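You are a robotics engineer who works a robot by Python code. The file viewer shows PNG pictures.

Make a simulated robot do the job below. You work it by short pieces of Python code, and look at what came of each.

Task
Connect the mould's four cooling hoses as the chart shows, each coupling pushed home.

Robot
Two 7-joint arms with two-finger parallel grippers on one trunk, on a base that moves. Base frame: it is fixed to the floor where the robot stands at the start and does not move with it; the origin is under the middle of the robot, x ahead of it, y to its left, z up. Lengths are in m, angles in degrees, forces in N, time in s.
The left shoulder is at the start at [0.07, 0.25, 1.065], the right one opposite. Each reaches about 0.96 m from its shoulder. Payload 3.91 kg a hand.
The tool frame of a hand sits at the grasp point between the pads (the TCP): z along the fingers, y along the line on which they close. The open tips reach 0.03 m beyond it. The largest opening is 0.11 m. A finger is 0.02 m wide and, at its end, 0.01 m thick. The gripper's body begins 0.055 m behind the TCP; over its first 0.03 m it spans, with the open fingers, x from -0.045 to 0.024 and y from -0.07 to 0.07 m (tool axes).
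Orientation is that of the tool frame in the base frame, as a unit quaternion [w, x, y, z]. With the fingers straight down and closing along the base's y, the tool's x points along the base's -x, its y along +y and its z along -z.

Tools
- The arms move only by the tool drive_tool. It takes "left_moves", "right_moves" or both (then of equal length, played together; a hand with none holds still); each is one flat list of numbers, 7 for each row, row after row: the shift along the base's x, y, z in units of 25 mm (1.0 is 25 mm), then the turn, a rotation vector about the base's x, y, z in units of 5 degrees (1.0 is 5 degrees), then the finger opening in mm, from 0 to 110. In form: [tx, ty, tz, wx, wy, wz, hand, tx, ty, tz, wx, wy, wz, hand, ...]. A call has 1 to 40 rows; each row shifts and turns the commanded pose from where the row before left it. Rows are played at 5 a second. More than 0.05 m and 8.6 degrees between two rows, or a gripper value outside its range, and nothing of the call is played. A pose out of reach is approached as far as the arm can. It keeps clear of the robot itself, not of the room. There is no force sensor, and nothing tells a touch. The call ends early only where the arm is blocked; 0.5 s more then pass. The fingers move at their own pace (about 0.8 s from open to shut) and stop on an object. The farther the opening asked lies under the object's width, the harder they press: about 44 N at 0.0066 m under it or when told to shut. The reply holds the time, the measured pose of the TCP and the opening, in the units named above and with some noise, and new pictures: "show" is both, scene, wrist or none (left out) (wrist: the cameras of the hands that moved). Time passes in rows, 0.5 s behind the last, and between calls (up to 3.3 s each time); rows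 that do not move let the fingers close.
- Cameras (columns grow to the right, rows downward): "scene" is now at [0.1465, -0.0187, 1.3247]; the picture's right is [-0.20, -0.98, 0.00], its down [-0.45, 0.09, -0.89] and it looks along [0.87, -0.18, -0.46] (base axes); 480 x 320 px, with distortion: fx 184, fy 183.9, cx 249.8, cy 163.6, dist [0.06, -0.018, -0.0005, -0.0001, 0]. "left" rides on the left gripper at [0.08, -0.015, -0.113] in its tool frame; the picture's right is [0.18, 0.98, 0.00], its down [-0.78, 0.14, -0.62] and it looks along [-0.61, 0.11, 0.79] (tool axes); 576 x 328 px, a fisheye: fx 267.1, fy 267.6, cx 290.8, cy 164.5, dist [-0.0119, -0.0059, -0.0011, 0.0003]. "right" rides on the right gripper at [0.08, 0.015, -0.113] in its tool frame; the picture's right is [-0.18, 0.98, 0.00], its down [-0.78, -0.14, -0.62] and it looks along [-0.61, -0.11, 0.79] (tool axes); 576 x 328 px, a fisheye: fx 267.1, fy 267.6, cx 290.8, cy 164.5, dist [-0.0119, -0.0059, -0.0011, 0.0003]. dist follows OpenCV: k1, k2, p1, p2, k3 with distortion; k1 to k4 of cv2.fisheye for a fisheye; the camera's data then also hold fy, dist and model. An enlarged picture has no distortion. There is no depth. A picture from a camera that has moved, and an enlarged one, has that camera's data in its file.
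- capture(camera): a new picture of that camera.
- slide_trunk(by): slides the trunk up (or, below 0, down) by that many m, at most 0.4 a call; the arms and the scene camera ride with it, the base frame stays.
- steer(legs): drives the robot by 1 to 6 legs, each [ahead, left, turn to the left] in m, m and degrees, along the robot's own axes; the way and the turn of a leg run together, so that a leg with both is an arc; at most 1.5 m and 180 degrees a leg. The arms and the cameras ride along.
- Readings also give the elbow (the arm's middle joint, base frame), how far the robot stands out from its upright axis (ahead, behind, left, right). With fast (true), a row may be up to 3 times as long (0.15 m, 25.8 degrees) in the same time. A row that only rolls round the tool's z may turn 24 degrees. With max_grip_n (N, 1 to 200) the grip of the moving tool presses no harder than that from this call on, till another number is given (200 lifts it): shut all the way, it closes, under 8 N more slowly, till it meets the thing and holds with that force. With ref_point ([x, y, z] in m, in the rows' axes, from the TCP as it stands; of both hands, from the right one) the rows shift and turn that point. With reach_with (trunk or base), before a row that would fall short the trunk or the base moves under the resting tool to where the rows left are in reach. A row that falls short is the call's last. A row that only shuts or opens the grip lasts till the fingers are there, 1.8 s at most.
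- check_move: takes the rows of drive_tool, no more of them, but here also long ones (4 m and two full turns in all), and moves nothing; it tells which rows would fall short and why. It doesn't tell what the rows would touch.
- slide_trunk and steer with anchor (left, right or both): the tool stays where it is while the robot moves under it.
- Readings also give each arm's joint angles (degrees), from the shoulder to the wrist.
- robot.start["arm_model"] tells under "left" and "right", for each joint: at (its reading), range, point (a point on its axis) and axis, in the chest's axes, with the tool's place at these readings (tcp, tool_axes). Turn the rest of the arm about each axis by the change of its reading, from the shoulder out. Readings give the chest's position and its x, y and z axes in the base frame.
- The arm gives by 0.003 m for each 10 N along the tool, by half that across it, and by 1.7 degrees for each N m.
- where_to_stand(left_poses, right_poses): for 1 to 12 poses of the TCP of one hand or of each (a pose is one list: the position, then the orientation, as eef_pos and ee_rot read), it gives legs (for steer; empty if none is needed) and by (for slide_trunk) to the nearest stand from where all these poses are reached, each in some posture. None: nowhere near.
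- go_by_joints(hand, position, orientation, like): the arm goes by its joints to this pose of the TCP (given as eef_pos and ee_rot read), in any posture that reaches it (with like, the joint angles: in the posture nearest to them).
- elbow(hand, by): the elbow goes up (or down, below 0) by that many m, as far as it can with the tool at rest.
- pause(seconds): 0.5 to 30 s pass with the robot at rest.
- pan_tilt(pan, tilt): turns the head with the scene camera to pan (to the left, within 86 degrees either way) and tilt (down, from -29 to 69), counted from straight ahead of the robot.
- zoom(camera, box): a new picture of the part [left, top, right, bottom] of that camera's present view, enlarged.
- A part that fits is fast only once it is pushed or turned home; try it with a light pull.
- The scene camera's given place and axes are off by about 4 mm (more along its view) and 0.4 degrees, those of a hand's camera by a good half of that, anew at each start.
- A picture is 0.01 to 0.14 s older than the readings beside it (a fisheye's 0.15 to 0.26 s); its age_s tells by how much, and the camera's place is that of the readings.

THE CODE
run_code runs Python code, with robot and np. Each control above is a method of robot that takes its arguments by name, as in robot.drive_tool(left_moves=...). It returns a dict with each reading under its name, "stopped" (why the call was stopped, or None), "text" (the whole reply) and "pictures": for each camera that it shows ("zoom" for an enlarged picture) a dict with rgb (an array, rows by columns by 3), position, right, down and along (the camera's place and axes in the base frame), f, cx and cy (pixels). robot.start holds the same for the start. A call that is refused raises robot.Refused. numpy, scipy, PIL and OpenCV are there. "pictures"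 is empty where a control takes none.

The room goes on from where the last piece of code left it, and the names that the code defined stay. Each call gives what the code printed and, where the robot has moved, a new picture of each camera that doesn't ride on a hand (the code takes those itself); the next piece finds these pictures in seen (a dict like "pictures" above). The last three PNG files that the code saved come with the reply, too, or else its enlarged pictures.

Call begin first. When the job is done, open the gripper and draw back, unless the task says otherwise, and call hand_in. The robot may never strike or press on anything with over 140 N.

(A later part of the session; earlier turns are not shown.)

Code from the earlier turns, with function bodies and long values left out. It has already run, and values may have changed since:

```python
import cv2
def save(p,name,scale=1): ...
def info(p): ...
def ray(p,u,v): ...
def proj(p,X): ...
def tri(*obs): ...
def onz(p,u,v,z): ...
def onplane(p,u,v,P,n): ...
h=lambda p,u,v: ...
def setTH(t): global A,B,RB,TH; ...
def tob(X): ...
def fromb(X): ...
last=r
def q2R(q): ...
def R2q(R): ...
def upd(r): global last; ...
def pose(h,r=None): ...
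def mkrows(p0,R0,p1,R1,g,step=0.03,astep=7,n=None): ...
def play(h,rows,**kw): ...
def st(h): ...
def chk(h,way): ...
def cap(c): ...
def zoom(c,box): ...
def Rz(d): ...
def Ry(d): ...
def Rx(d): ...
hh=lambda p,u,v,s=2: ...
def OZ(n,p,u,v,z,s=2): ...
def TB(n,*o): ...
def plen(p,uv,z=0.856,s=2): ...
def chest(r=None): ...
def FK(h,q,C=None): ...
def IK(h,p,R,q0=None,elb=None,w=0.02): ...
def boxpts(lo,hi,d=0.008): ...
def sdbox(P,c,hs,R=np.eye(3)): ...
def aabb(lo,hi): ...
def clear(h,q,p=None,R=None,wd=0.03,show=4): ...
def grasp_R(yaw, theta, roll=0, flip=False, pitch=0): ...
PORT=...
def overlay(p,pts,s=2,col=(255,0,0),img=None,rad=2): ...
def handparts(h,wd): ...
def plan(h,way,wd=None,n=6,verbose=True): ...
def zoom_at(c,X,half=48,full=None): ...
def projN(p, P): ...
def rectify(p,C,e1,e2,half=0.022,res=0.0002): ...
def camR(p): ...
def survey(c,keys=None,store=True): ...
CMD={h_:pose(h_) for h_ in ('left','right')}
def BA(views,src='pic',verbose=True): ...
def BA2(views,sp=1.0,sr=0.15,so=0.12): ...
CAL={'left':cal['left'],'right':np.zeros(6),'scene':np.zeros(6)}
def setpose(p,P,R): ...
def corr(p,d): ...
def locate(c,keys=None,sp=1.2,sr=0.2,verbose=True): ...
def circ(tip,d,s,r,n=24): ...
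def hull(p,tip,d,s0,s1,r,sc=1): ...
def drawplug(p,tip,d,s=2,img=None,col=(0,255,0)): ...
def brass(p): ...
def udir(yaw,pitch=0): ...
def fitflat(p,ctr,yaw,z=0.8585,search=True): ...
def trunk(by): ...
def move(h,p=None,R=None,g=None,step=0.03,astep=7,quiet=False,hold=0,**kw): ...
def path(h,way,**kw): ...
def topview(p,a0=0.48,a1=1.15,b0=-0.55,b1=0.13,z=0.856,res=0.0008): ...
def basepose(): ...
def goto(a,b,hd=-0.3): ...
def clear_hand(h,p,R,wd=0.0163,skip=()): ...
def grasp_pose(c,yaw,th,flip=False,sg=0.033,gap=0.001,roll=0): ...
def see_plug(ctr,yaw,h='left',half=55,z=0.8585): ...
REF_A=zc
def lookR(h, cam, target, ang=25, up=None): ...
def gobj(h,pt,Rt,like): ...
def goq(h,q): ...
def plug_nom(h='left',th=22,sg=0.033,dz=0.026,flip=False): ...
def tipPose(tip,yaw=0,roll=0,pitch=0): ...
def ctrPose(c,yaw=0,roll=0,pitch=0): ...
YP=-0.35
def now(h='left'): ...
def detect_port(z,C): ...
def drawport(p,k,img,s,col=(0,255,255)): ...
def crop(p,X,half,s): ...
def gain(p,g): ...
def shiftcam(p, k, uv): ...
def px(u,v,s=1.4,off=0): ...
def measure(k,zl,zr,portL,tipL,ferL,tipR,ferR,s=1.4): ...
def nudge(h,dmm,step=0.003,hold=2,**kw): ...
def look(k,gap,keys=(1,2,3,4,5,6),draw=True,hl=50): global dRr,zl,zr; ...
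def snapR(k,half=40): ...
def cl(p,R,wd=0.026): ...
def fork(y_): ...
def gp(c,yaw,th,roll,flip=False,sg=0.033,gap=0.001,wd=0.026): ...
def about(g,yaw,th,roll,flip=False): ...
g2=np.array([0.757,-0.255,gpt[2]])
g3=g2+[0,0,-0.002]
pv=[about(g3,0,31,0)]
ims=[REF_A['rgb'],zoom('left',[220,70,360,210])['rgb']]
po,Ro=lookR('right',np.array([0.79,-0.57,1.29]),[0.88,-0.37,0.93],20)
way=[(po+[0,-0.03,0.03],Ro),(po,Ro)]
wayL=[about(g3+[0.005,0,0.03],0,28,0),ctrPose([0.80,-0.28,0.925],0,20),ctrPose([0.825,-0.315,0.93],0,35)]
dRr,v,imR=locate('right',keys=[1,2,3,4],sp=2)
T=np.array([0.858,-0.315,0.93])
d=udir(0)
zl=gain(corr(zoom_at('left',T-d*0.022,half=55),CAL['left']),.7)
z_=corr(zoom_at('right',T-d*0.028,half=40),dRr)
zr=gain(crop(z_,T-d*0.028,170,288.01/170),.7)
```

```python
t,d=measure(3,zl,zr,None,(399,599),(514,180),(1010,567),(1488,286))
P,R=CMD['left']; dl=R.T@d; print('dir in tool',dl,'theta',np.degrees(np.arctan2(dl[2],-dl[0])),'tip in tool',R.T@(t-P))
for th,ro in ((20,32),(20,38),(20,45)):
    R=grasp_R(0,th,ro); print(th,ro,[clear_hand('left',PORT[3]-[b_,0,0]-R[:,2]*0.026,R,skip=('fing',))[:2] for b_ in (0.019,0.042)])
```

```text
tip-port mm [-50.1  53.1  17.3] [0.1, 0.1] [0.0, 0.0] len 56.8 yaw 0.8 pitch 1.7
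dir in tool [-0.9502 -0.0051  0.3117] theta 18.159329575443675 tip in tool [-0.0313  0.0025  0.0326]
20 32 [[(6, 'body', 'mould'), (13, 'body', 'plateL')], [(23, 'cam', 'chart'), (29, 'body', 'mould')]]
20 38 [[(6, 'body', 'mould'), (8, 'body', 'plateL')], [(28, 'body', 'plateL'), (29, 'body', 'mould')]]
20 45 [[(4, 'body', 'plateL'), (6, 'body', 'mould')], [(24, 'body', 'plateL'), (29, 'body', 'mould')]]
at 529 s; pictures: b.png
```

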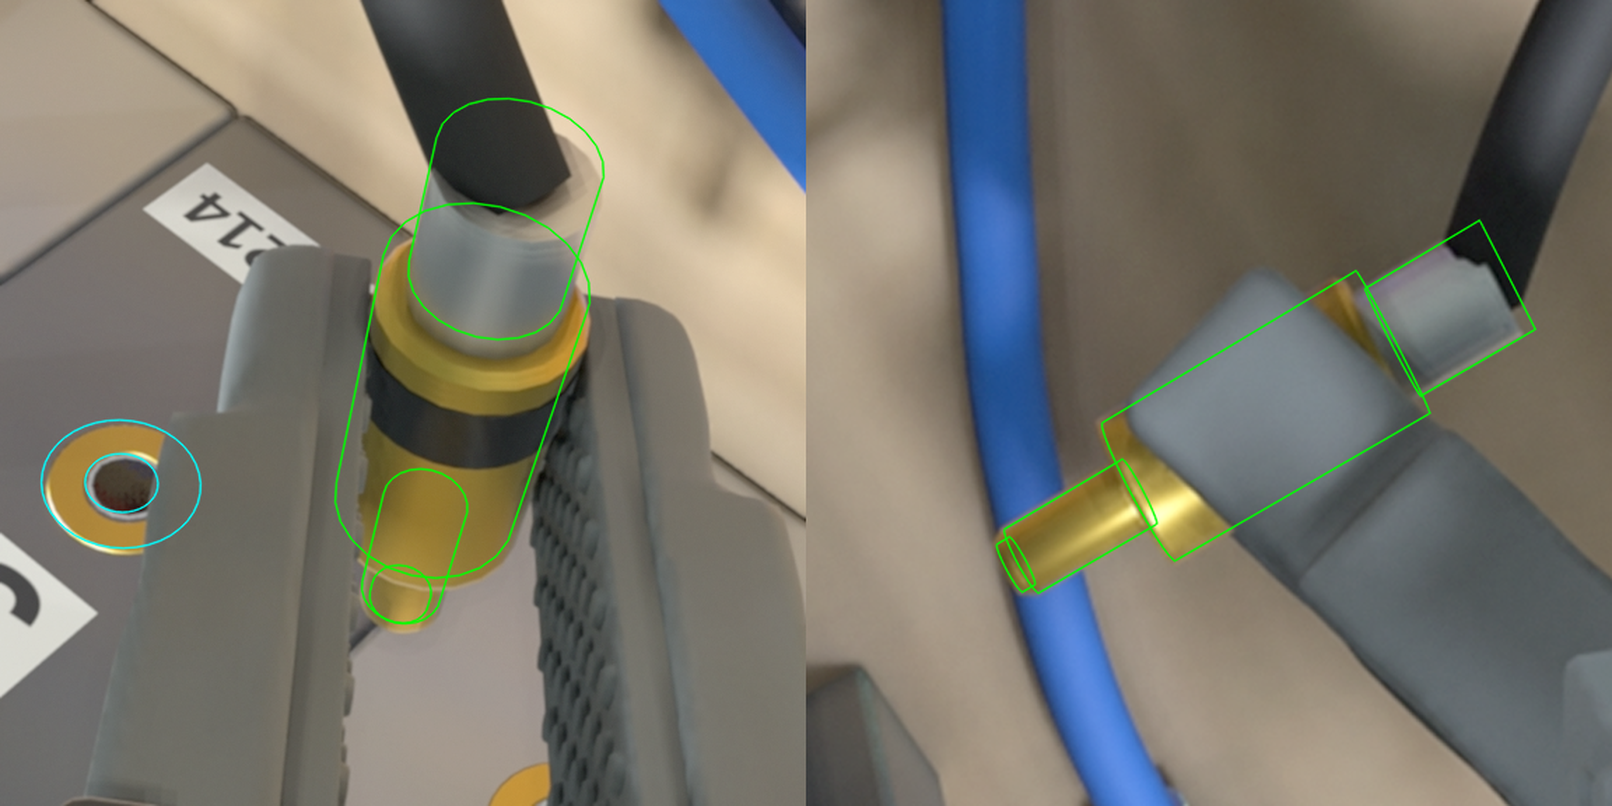

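```python
def handparts(h,wd):
    s=-1 if h=='left' else 1
    return dict(fing=np.vstack([boxpts([-.01,wd/2,-.055],[.01,wd/2+.011,.03]),boxpts([-.01,-wd/2-.011,-.055],[.01,-wd/2,.03]),boxpts([-.011,wd/2,-.055],[.011,wd/2+.018,.005]),boxpts([-.011,-wd/2-.018,-.055],[.011,-wd/2,.005])]),
      body=np.vstack([boxpts([-.025,-.07,-.115],[.025,.07,-.055]),boxpts([-.046,-.03,-.121],[-.02,.03,-.078])]),
      flange=boxpts([-.035,-.035,-.16],[.035,.035,-.115]),
      cam=np.vstack([boxpts([.07,s*.016-.016,-.14],[.104,s*.016+.016,-.105]),boxpts([.035,s*.01-.012,-.152],[.09,s*.01+.012,-.12])]))
P,R=CMD['left']; TT=R.T@(t-P)
def tipAt(tip,th,roll,yaw=YP,flip=False):
    R=grasp_R(yaw,th,roll,flip); return np.asarray(tip,float)-R@TT,R
wayL=[tipAt(PORT[3]+[-0.025,0.015,0.008],18.5,34),tipAt(PORT[3]-[0.008,0,0],18.5,34)]
plan('left',wayL+[tipAt(PORT[3]+[0.016,0,0],18.5,34)],wd=.0164)
path('left',wayL,step=0.005,astep=2,hold=2); now()
look(3,8,keys=(1,2,3,4))
```

```text
plan [ 0.842 -0.339  0.942] err 0.0 q [78.0, 18.0, -123.0, 77.0, 70.0, -14.0, 83.0] min (28, 'cam', 'chart')
 plan [ 0.859 -0.354  0.934] err 0.0 q [77.0, 14.0, -125.0, 72.0, 82.0, -12.0, 74.0] min (27, 'wrist', 'plateL')
 plan [ 0.883 -0.354  0.934] err 0.0 q [74.0, 14.0, -119.0, 66.0, 94.0, -16.0, 57.0] min (5, 'wrist', 'plateL')
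left p [ 0.843  -0.3396  0.942 ] x [-0.949 -0.168 -0.265] y [ 0.009  0.829 -0.559] z [ 0.314 -0.533 -0.786] w 0.0164 q [77.0, 18.0, -123.0, 78.0, 68.0, -14.0, 84.0] elb [0.64  0.018 1.323]
left p [ 0.8595 -0.3523  0.934 ] x [-0.95  -0.17  -0.262] y [ 0.006  0.828 -0.561] z [ 0.312 -0.534 -0.786] w 0.0164 q [74.0, 16.0, -118.0, 72.0, 77.0, -17.0, 72.0] elb [0.634 0.008 1.302]
  clear [(26, 'body', 'plateL'), (27, 'wrist', 'plateL'), (29, 'body', 'mould'), (30, 'fing', 'mould')]
locate right [1, 2, 3, 4] [ 0.02  0.18 -1.26 -0.03 -0.23  0.03] res 0.07
at 534 s; pictures: scene, b.png
```

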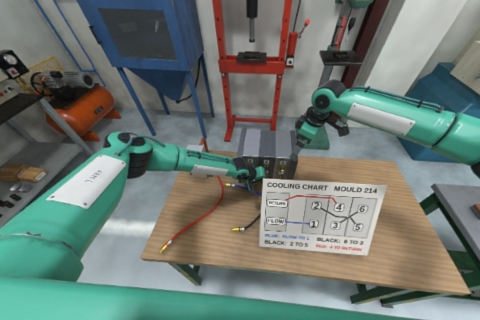

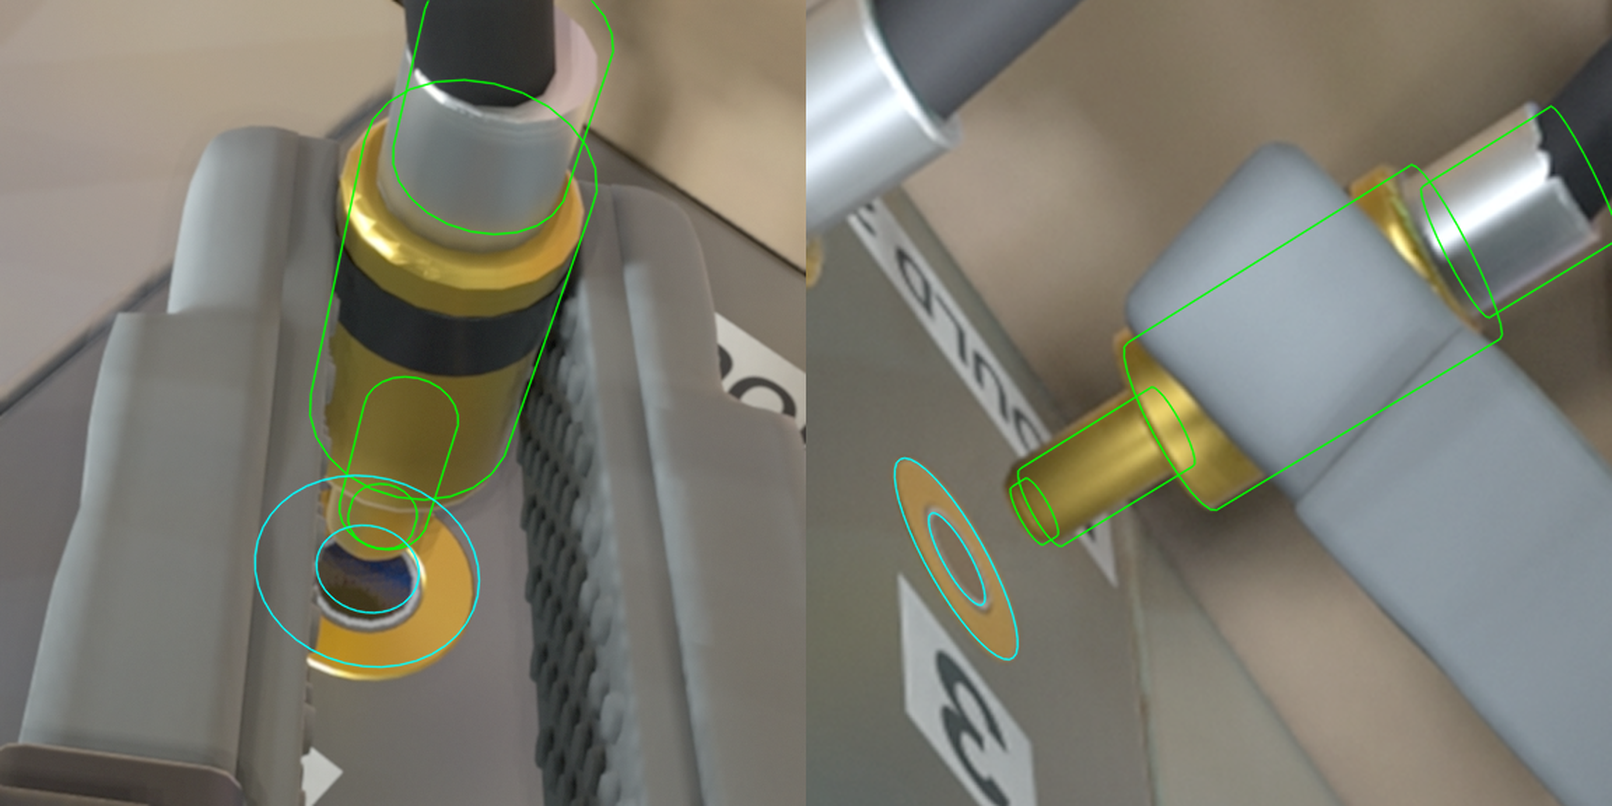

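```python
t,d=measure(3,zl,zr,(362,582),(372,528),(500,50),(1025,506),(1566,171))
save(zoom('scene',[200,130,290,210]),'a.png',1.6)
```

```text
cam shift mm [-0.7 -0.3 -1.1]
tip-port mm [-8.2 -0.6 -0.4] [0.1, 0.1] [0.1, 0.1] len 57.6 yaw -0.1 pitch 0.1
at 534 s; pictures: b.png, a.png
```

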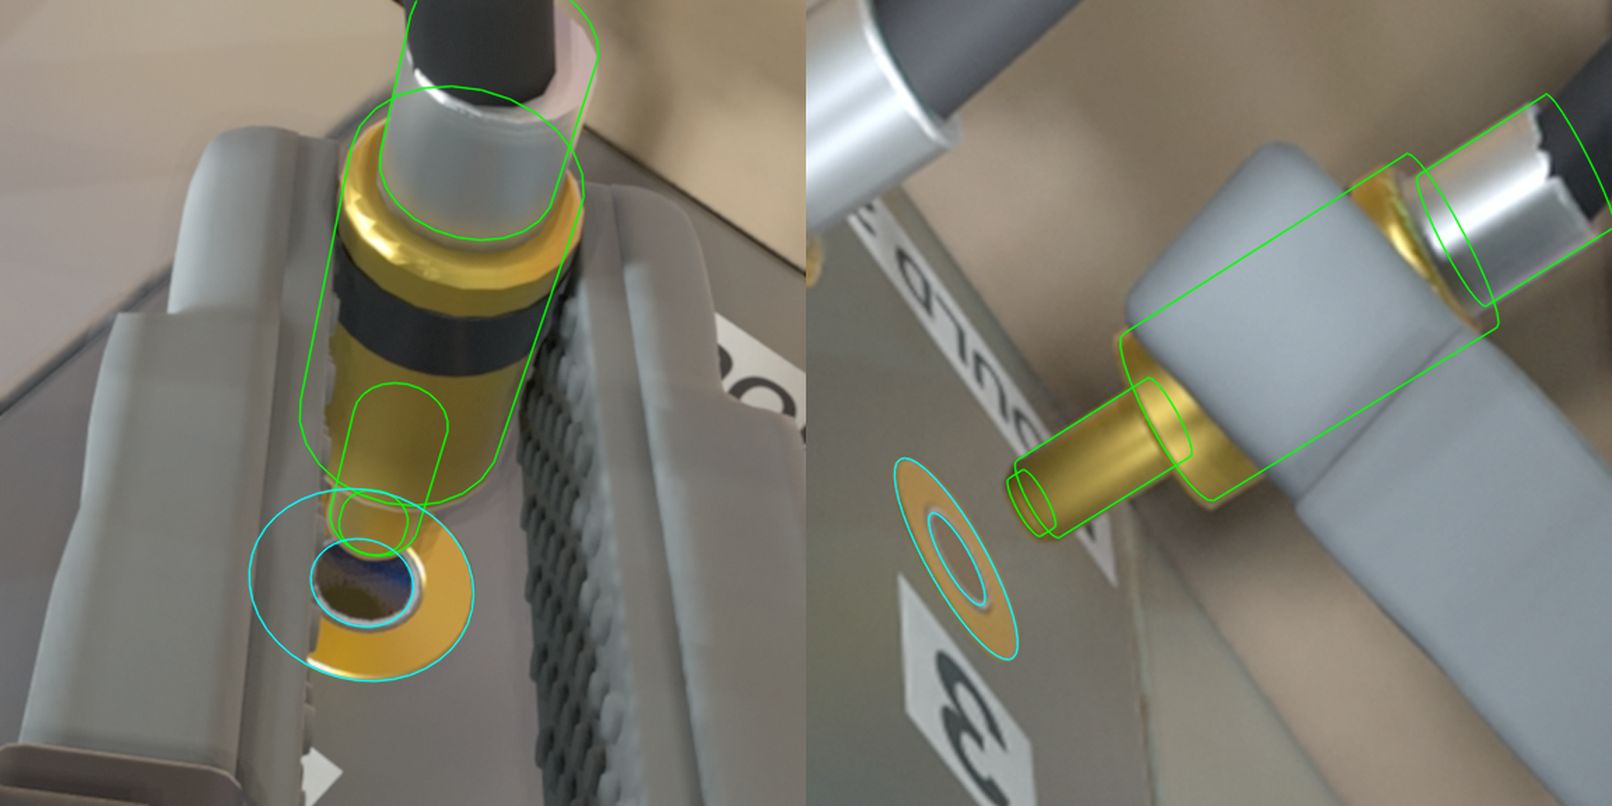

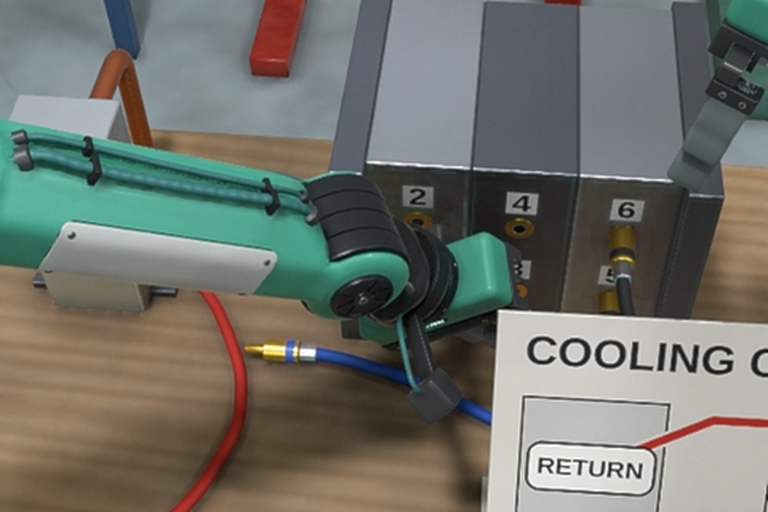

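```python
nudge('left',[5,0.6,0.4],hold=0)
nudge('left',[11,0,0],step=0.002); now()
save(snapR(3),'a.png')
pp,RR,pts,ax=FK('left',last['left_joint angles']); W=pts[5]+pose('left')[0]-pp; print(W,ax[5])
zz=zoom_at('right',W,half=70)
if zz is not None: save(overlay(zz,[W+ax[5]*s_ for s_ in (-.06,-.05,-.04,0,.04,.05,.06)]+[[0.893,-0.25,1.062],[0.893,-0.225,1.062]],1),'b.png',1.5)
zs=zoom('scene',[200,130,290,210]); save(overlay(zs,[W+ax[5]*s_ for s_ in (-.06,-.05,-.04,0,.04,.05,.06)]+[[0.893,-0.25,1.062],[0.893,-0.225,1.062]],2),'c.png')
```

```text
left p [ 0.8642 -0.3527  0.9356] x [-0.95  -0.17  -0.262] y [ 0.006  0.828 -0.561] z [ 0.312 -0.534 -0.786] w 0.0164 q [74.0, 16.0, -118.0, 72.0, 80.0, -17.0, 70.0] elb [0.635 0.004 1.301]
left p [ 0.8728 -0.3536  0.934 ] x [-0.952 -0.169 -0.255] y [ 0.002  0.83  -0.557] z [ 0.306 -0.531 -0.79 ] w 0.0164 q [73.0, 16.0, -116.0, 69.0, 86.0, -18.0, 63.0] elb [0.636 0.003 1.297]
  clear [(13, 'wrist', 'plateL'), (15, 'body', 'plateL'), (15, 'body', 'mould'), (16, 'fing', 'mould')]
[ 0.8141 -0.2527  1.0839] [-0.8523 -0.5227  0.018 ]
at 536 s; pictures: scene, a.png, b.png, c.png
```

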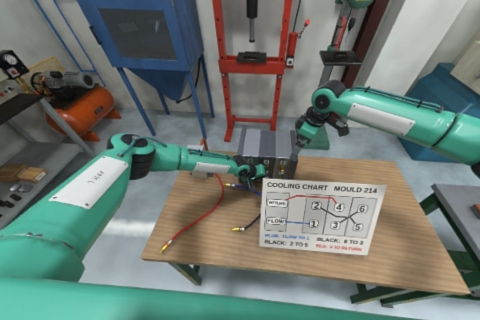

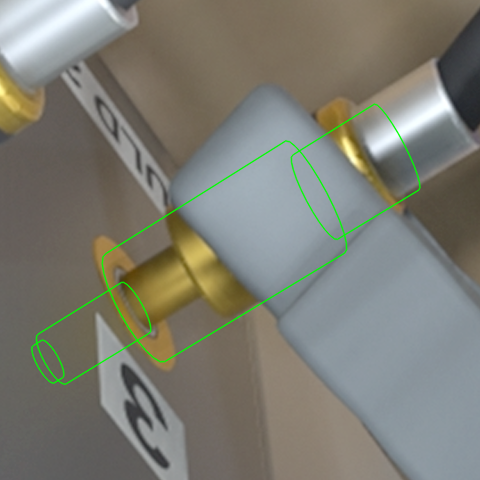

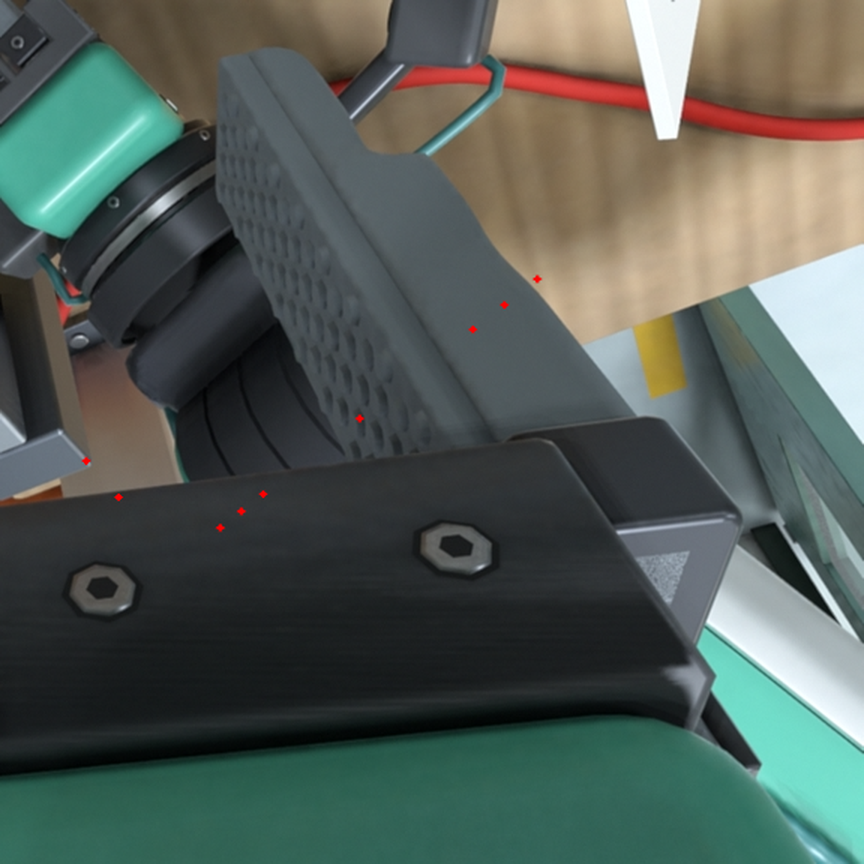

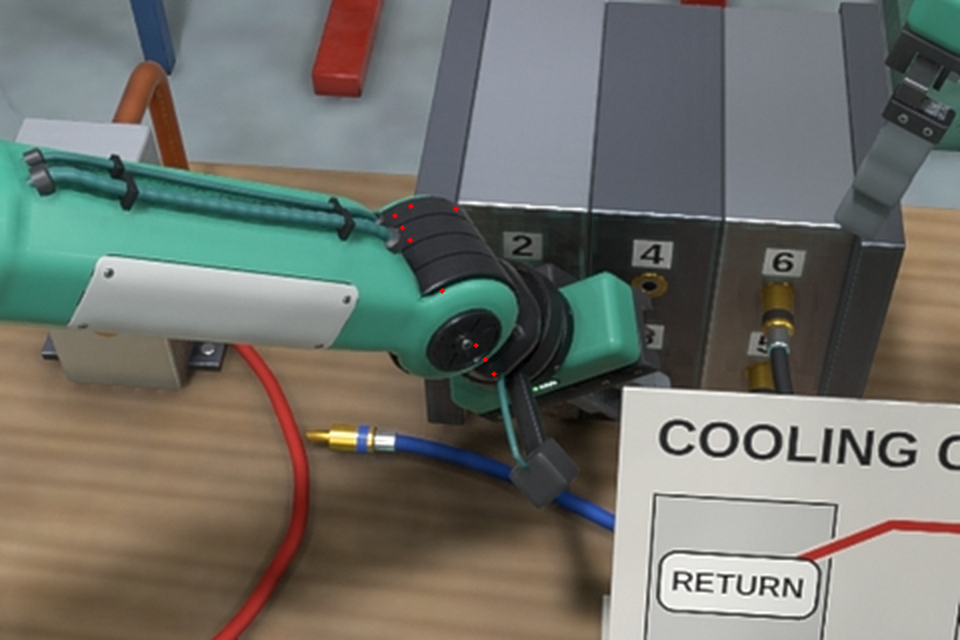

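```python
ims=[]
for s_ in (14,2.5):
    nudge('left',[s_,0,0],step=0.002); ims.append(snapR(3))
print(CMD['left'][0]); now()
save(np.hstack(ims),'a.png')
```

```text
left p [ 0.8824 -0.354   0.933 ] x [-0.95  -0.173 -0.26 ] y [ 0.002  0.829 -0.559] z [ 0.312 -0.532 -0.787] w 0.0164 q [72.0, 15.0, -115.0, 66.0, 89.0, -19.0, 58.0] elb [ 0.636 -0.005  1.29 ]
left p [ 0.8826 -0.3527  0.9341] x [-0.946 -0.179 -0.272] y [ 0.004  0.828 -0.56 ] z [ 0.325 -0.531 -0.783] w 0.0164 q [72.0, 15.0, -115.0, 66.0, 88.0, -18.0, 60.0] elb [ 0.635 -0.009  1.29 ]
[ 0.8913 -0.353   0.9342]
  clear [(6, 'fing', 'mould'), (7, 'body', 'mould'), (8, 'wrist', 'plateL'), (8, 'body', 'plateL')]
at 539 s; pictures: scene, a.png
```

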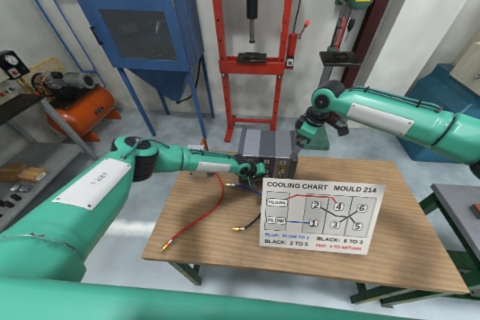

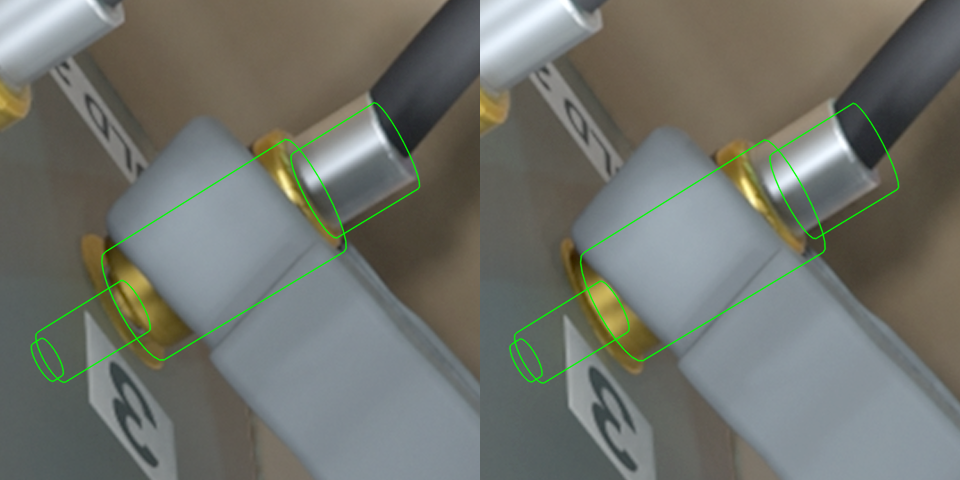

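```python
ims=[]
nudge('left',[-7,0,0],step=0.003); ims.append(snapR(3))
nudge('left',[-5,0,0],step=0.002); ims.append(snapR(3))
print(CMD['left'][0])
save(np.hstack(ims),'a.png')
```

```text
left p [ 0.8825 -0.3526  0.9341] x [-0.946 -0.18  -0.271] y [ 0.004  0.827 -0.562] z [ 0.325 -0.533 -0.781] w 0.0164 q [72.0, 15.0, -115.0, 67.0, 87.0, -18.0, 61.0] elb [ 0.636 -0.008  1.29 ]
left p [ 0.882  -0.3527  0.9344] x [-0.949 -0.174 -0.264] y [ 0.003  0.83  -0.558] z [ 0.316 -0.53  -0.787] w 0.0164 q [73.0, 15.0, -116.0, 68.0, 86.0, -18.0, 62.0] elb [ 0.635 -0.001  1.293]
[ 0.8793 -0.353   0.9342]
at 541 s; pictures: scene, a.png
```

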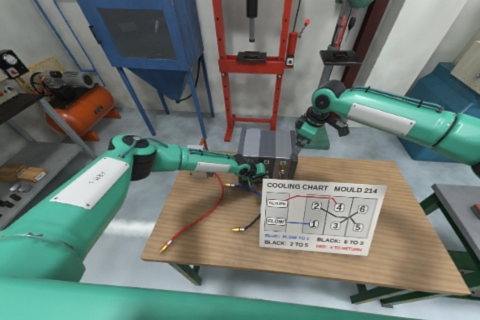

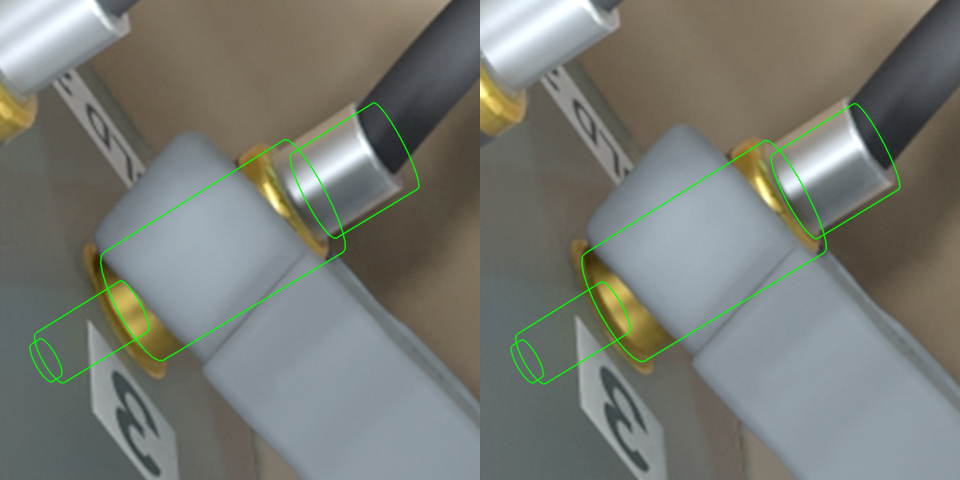

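```python
nudge('left',[1.5,0,0],step=0.002,hold=0)
move('left',g=28,hold=2)
P,R=CMD['left']
path('left',[(P-R[:,2]*0.04+[-0.004,0,0],R)],step=0.008,hold=2); now()
look(3,-16,keys=(1,2,4),draw=False)
ims=[snapR(k) for k in (3,5,6)]; save(np.hstack(ims),'a.png')
```

```text
left p [ 0.8819 -0.3524  0.9324] x [-0.949 -0.173 -0.262] y [ 0.002  0.83  -0.558] z [ 0.314 -0.53  -0.788] w 0.0164 q [73.0, 15.0, -115.0, 68.0, 86.0, -18.0, 62.0] elb [ 0.635 -0.001  1.293]
left p [ 0.8813 -0.3528  0.9346] x [-0.951 -0.165 -0.262] y [ 0.01   0.829 -0.559] z [ 0.309 -0.535 -0.786] w 0.0285 q [72.0, 16.0, -115.0, 68.0, 87.0, -19.0, 60.0] elb [ 0.634 -0.002  1.293]
left p [ 0.8649 -0.3312  0.9661] x [-0.951 -0.165 -0.262] y [ 0.01   0.829 -0.559] z [ 0.309 -0.535 -0.786] w 0.0285 q [77.0, 20.0, -117.0, 77.0, 80.0, -19.0, 69.0] elb [0.635 0.029 1.325]
  clear [(11, 'body', 'plateL'), (23, 'body', 'mould'), (24, 'fing', 'mould'), (30, 'flange', 'plateL')]
locate right [1, 2, 4] [-0.18  0.16 -0.47 -0.17 -0.05  0.1 ] res 0.07
at 545 s; pictures: scene, b.png, a.png
```

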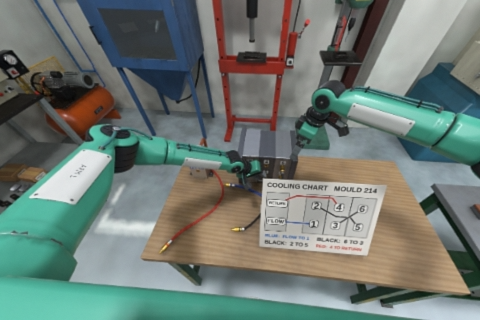

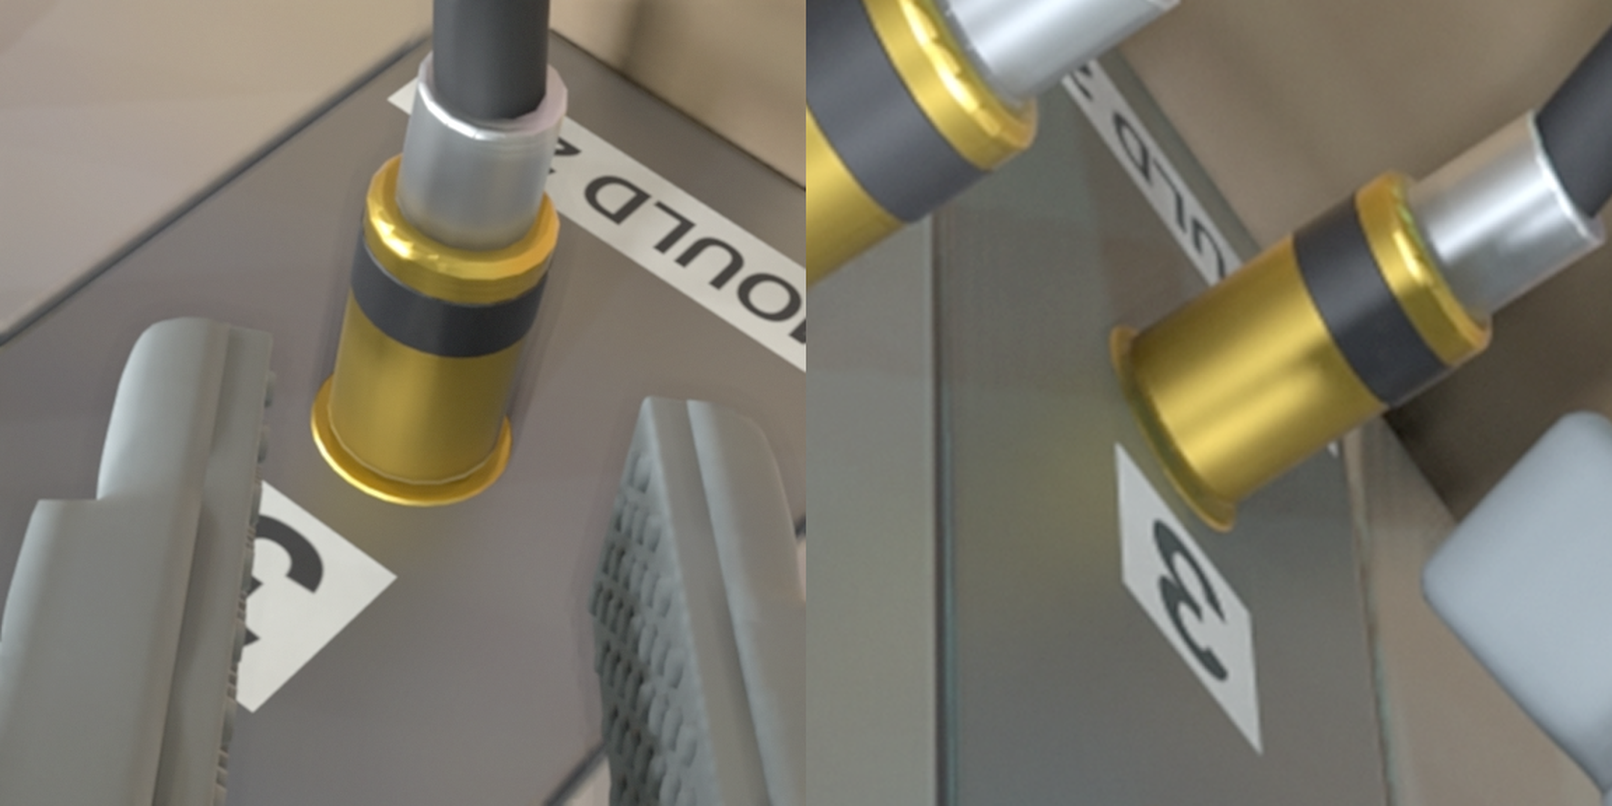

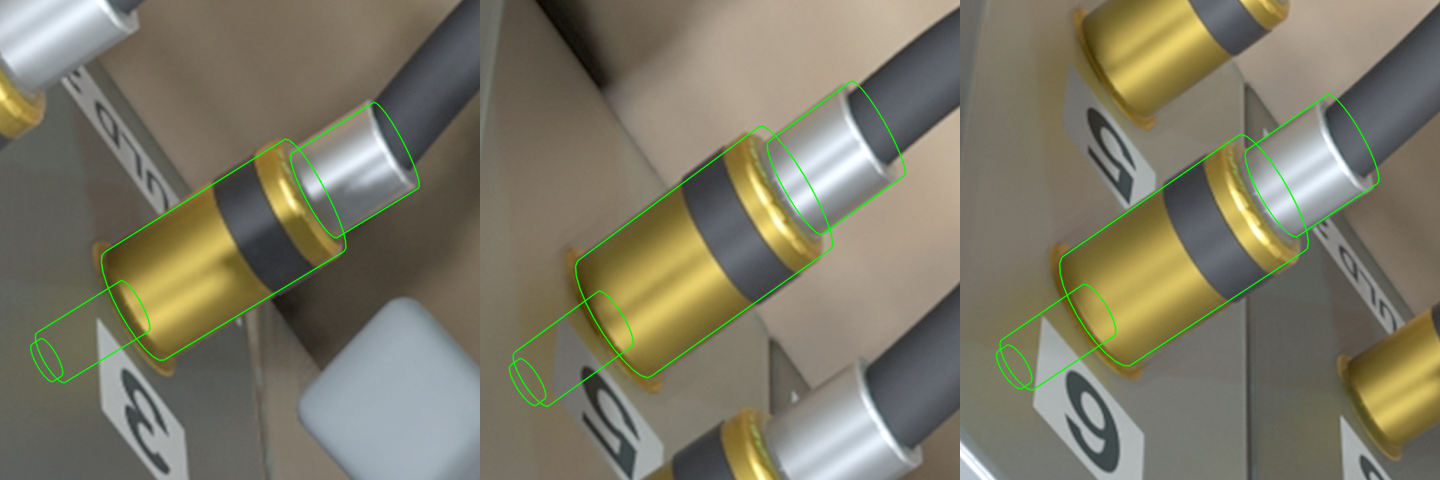

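```python
def strip(c,k,dcorr,half=40):
    z=corr(zoom_at(c,PORT[k]-[0.02,0,0],half=half),dcorr); cam=tob(z['position']); d=udir(YP)
    v=cam-PORT[k]; e=np.cross(v,d); e/=np.linalg.norm(e)
    s=np.arange(-0.006,0.048,0.0001); w=np.arange(-0.0135,0.0135,0.0001)
    P=PORT[k]-s[None,:,None]*d+w[:,None,None]*e; uv=projN(z,P).astype(np.float32)
    img=cv2.remap(gain(z,.7)['rgb'],uv[...,0],uv[...,1],cv2.INTER_CUBIC)
    for m in range(0,46,5): x=int(round((m/1000+0.006)/0.0001)); cv2.line(img,(x,0),(x,40),(0,255,0),1); cv2.line(img,(x,230),(x,270),(0,255,0),1)
    cv2.putText(img,str(k),(5,140),0,1,(255,255,255),2)
    return img
save(np.vstack([strip('right',k,dRr) for k in (3,5,6)]),'a.png',1.4)
```

```text
at 545 s; pictures: a.png
```

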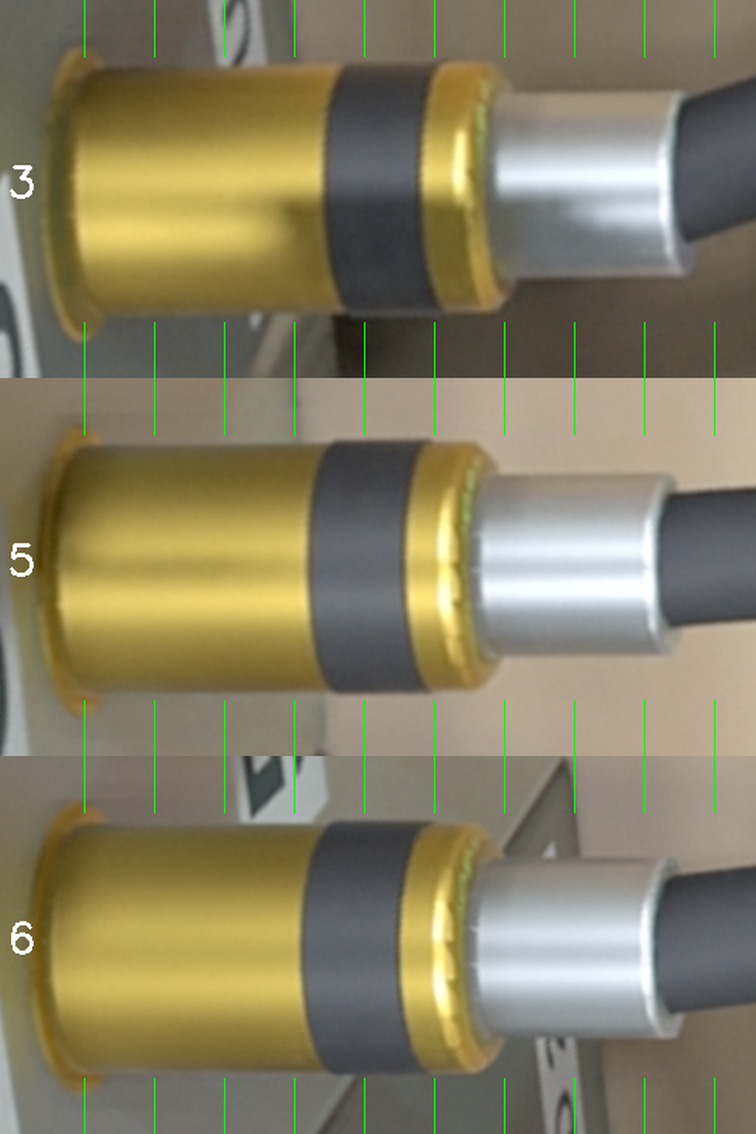

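```python
R0=grasp_R(YP,18.5,34); gl=TT-R0.T@udir(YP)*0.0345; gw=np.array([0.8812,-0.353,0.9342])+R0@gl; print(gw,gl)
R1=grasp_R(YP,27,34); P1=gw-R1@gl
way=[(P1-R1[:,2]*0.035,R1),(P1+R1[:,2]*0.001,R1)]
plan('left',way,wd=.028)
path('left',way,step=0.005,astep=2,hold=2); now()
ims=[snapR(3)]
move('left',g=0,hold=2); ims.append(snapR(3))
nudge('left',[8,0,0],step=0.002); ims.append(snapR(3)); now()
save(np.hstack(ims),'a.png')
```

```text
[ 0.8867 -0.3627  0.9154] [0.0014 0.0025 0.0216]
 plan [ 0.862 -0.336  0.959] err 0.0 q [68.0, 22.0, -106.0, 79.0, 46.0, -24.0, 92.0] min (13, 'body', 'plateL')
 plan [ 0.879 -0.354  0.933] err 0.0 q [67.0, 17.0, -107.0, 71.0, 50.0, -21.0, 89.0] min (7, 'fing', 'mould')
left p [ 0.8636 -0.3361  0.9601] x [-0.894 -0.245 -0.375] y [ 0.007  0.829 -0.559] z [ 0.448 -0.502 -0.74 ] w 0.0285 q [70.0, 22.0, -109.0, 80.0, 45.0, -23.0, 96.0] elb [0.616 0.044 1.284]
left p [ 0.8791 -0.3548  0.934 ] x [-0.895 -0.245 -0.374] y [ 0.006  0.829 -0.559] z [ 0.447 -0.502 -0.741] w 0.0285 q [68.0, 18.0, -110.0, 72.0, 48.0, -20.0, 93.0] elb [0.622 0.013 1.268]
  clear [(6, 'fing', 'mould'), (20, 'body', 'plateL'), (22, 'body', 'mould'), (31, 'cam', 'chart')]
left p [ 0.8791 -0.3543  0.9336] x [-0.895 -0.244 -0.373] y [ 0.007  0.83  -0.558] z [ 0.446 -0.502 -0.741] w 0.0166 q [68.0, 18.0, -110.0, 72.0, 48.0, -20.0, 93.0] elb [0.622 0.013 1.268]
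left p [ 0.8797 -0.3531  0.9333] x [-0.9   -0.24  -0.363] y [ 0.003  0.83  -0.558] z [ 0.436 -0.503 -0.746] w 0.0165 q [70.0, 17.0, -112.0, 71.0, 52.0, -19.0, 91.0] elb [0.626 0.007 1.277]
  clear [(6, 'fing', 'mould'), (18, 'body', 'plateL'), (21, 'body', 'mould'), (29, 'wrist', 'plateL')]
at 552 s; pictures: scene, a.png
```

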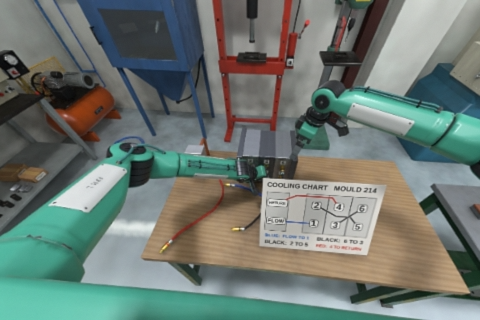

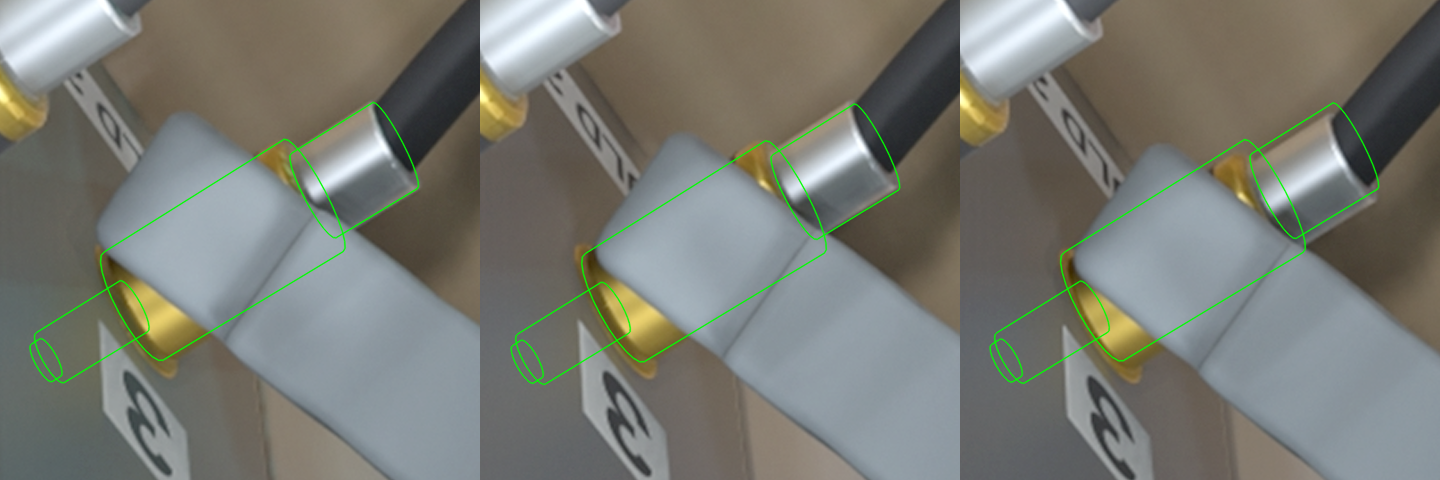

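```python
nudge('left',[-11.5,0,0],step=0.002); im=snapR(3)
nudge('left',[3.5,0,0],step=0.002,hold=0)
move('left',g=28,hold=2)
P,R=CMD['left']
path('left',[(P-R[:,2]*0.04+[-0.002,0,0],R)],step=0.008,hold=2)
dRr,v,imR=locate('right',keys=[1,2,4],sp=2)
save(im,'b.png'); save(np.vstack([strip('right',k,dRr) for k in (3,5,6)]),'a.png',1.4)
```

```text
left p [ 0.8799 -0.3536  0.9326] x [-0.892 -0.248 -0.378] y [ 0.006  0.829 -0.56 ] z [ 0.452 -0.502 -0.738] w 0.0165 q [68.0, 18.0, -109.0, 72.0, 47.0, -21.0, 93.0] elb [0.616 0.016 1.264]
left p [ 0.8798 -0.3535  0.9326] x [-0.892 -0.248 -0.378] y [ 0.006  0.829 -0.56 ] z [ 0.452 -0.502 -0.738] w 0.0165 q [68.0, 18.0, -109.0, 72.0, 48.0, -20.0, 92.0] elb [0.621 0.013 1.266]
left p [ 0.8791 -0.354   0.9333] x [-0.893 -0.248 -0.375] y [ 0.006  0.828 -0.561] z [ 0.45  -0.503 -0.738] w 0.0284 q [68.0, 18.0, -109.0, 72.0, 48.0, -20.0, 92.0] elb [0.622 0.013 1.264]
left p [ 0.8599 -0.3341  0.9636] x [-0.893 -0.248 -0.375] y [ 0.006  0.828 -0.561] z [ 0.45  -0.503 -0.738] w 0.0284 q [69.0, 23.0, -107.0, 82.0, 44.0, -24.0, 96.0] elb [0.613 0.051 1.28 ]
locate right [1, 2, 4] [ 0.65  0.76  0.23 -0.03 -0.1   0.07] res 0.06
at 557 s; pictures: scene, b.png, a.png
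```

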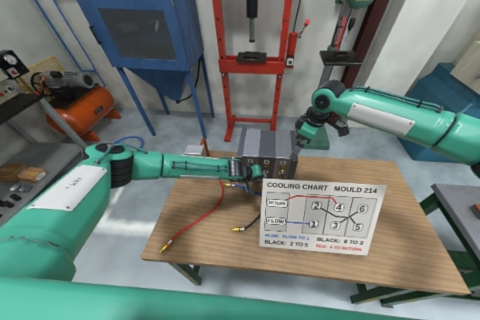

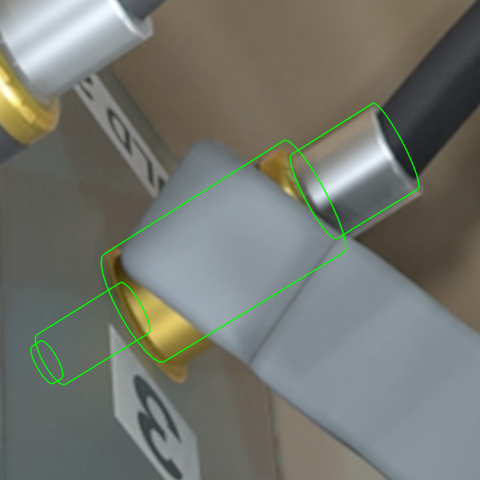

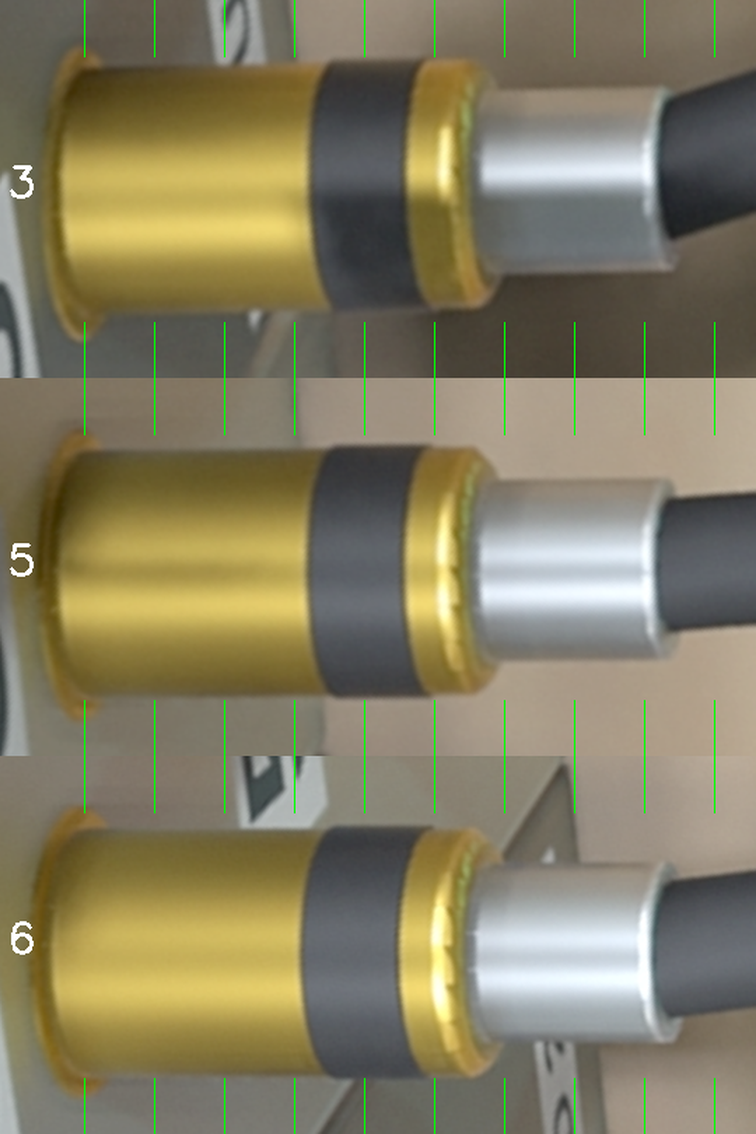

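```python
way=[(np.array([0.83,-0.29,1.02]),grasp_R(0,22,30)),(np.array([0.78,-0.20,1.08]),grasp_R(-30,8,10)),(np.array([0.68,-0.20,1.0]),grasp_R(105,8,0,True))]
plan('left',way)
path('left',way,step=0.015,astep=5,g=36,hold=2); now()
c,yw,im=see_plug(np.array([0.657,-0.24,0.8585]),107); save(im,'a.png'); save(cap('left'),'b.png',1.5)
for th in (8,12,15):
    p,R,dz=gp(c,yw,th,0,True,wd=0.032); print(th,cl(p,R))
```

```text
plan [ 0.83 -0.29  1.02] err 0.0 q [80.0, 30.0, -113.0, 93.0, 58.0, -29.0, 89.0] min (27, 'cam', 'chart')
 plan [ 0.78 -0.2   1.08] err 0.0 q [94.0, 35.0, -118.0, 99.0, 94.0, -51.0, 31.0] min (48, 'body', 'chart')
 plan [ 0.68 -0.2   1.  ] err 0.0 q [92.0, 24.0, -130.0, 106.0, 81.0, -60.0, 8.0] min (89, 'body', 'chart')
left p [ 0.8311 -0.2902  1.0214] x [-0.926 -0.184 -0.331] y [ 0.007  0.865 -0.501] z [ 0.379 -0.466 -0.8  ] w 0.0362 q [80.0, 30.0, -113.0, 94.0, 56.0, -29.0, 90.0] elb [0.613 0.094 1.348]
left p [ 0.7801 -0.2016  1.0791] x [-0.872  0.47  -0.134] y [ 0.488  0.854 -0.179] z [ 0.03  -0.221 -0.975] w 0.0362 q [97.0, 34.0, -123.0, 99.0, 97.0, -49.0, 31.0] elb [0.607 0.122 1.447]
left p [ 0.68   -0.2003  1.0001] x [-0.254  0.957  0.138] y [ 0.966  0.258 -0.009] z [-0.044  0.131 -0.99 ] w 0.0362 q [91.0, 26.0, -127.0, 106.0, 80.0, -62.0, 8.0] elb [0.633 0.069 1.411]
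  clear [(95, 'body', 'chart'), (99, 'wrist', 'chart'), (106, 'flange', 'chart'), (106, 'fore', 'chart')]
plug [ 0.6434 -0.2605  0.8585] 86.3
8 (0, [78.0, 13.0, -132.0, 96.0, 69.0, -56.0, 2.0], [(21, 'wrist', 'chart'), (22, 'body', 'chart')])
12 (0, [78.0, 10.0, -133.0, 94.0, 71.0, -60.0, 2.0], [(9, 'wrist', 'chart'), (12, 'body', 'chart')])
15 (0, [78.0, 8.0, -133.0, 93.0, 72.0, -62.0, 3.0], [(1, 'wrist', 'chart'), (5, 'body', 'chart')])
at 564 s; pictures: scene, a.png, b.png
```

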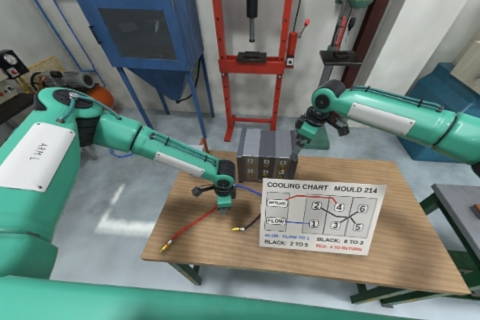

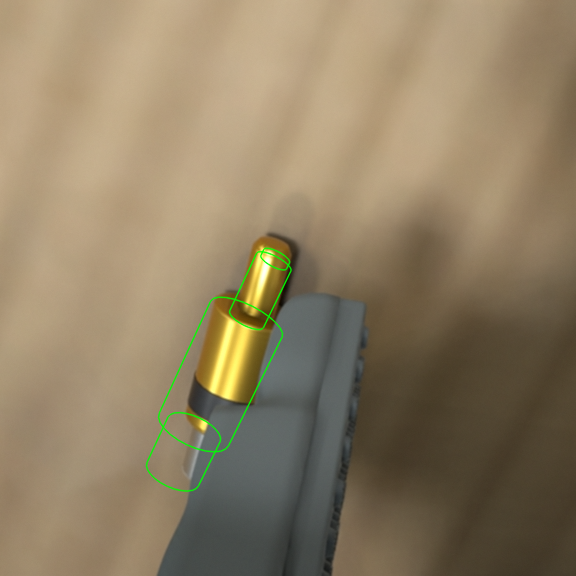

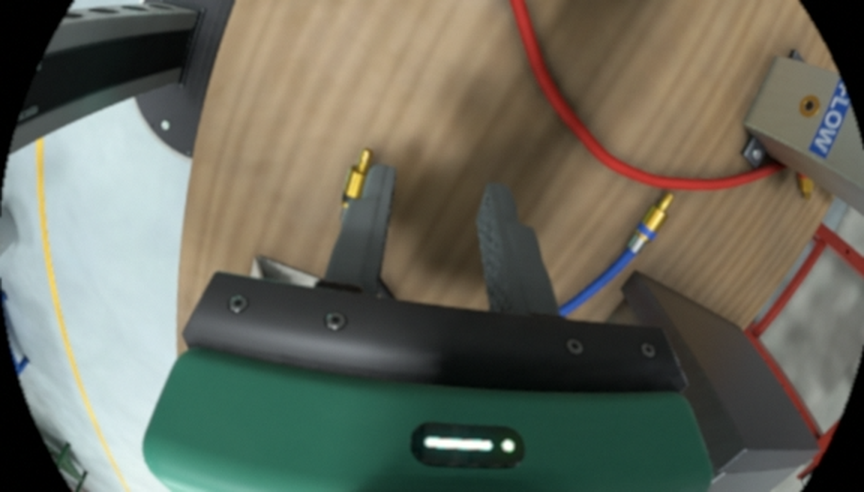

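```python
c0=np.array([0.644,-0.257,0.8585])
p,R,dz=gp(c0,90,10,0,True,wd=0.032)
path('left',[(p+[0,0.012,0.05],R)],step=0.012,hold=3); now()
c,yw,im1=see_plug(c0,90)
p,R,dz=gp(c,yw,10,0,True,wd=0.032,gap=0.0)
print(dz,cl(p,R))
path('left',[(p+[0,0,0.02],R)],step=0.01,hold=3); now()
c,yw,im2=see_plug(c,yw)
save(np.hstack([im1,im2]),'a.png')
```

```text
left p [ 0.6458 -0.248   0.9329] x [-0.001  0.986  0.169] y [ 1.     0.001 -0.003] z [-0.003  0.169 -0.986] w 0.0362 q [81.0, 18.0, -127.0, 103.0, 70.0, -64.0, 4.0] elb [0.644 0.017 1.341]
  clear [(39, 'body', 'chart'), (42, 'wrist', 'chart'), (48, 'flange', 'chart'), (52, 'fing', 'bench')]
plug [ 0.6474 -0.2582  0.8585] 95.6
0.023132143606055755 (0, [75.0, 14.0, -127.0, 94.0, 70.0, -62.0, 7.0], [(14, 'wrist', 'chart'), (23, 'body', 'chart')])
left p [ 0.6495 -0.2631  0.9008] x [-0.096  0.98   0.176] y [ 0.995  0.098 -0.005] z [-0.023  0.175 -0.984] w 0.0362 q [77.0, 15.0, -126.0, 97.0, 71.0, -64.0, 7.0] elb [0.644 0.001 1.313]
  clear [(16, 'wrist', 'chart'), (19, 'fing', 'bench'), (22, 'body', 'chart'), (28, 'flange', 'chart')]
plug [ 0.6473 -0.2598  0.8585] 95.6
at 569 s; pictures: scene, a.png
```

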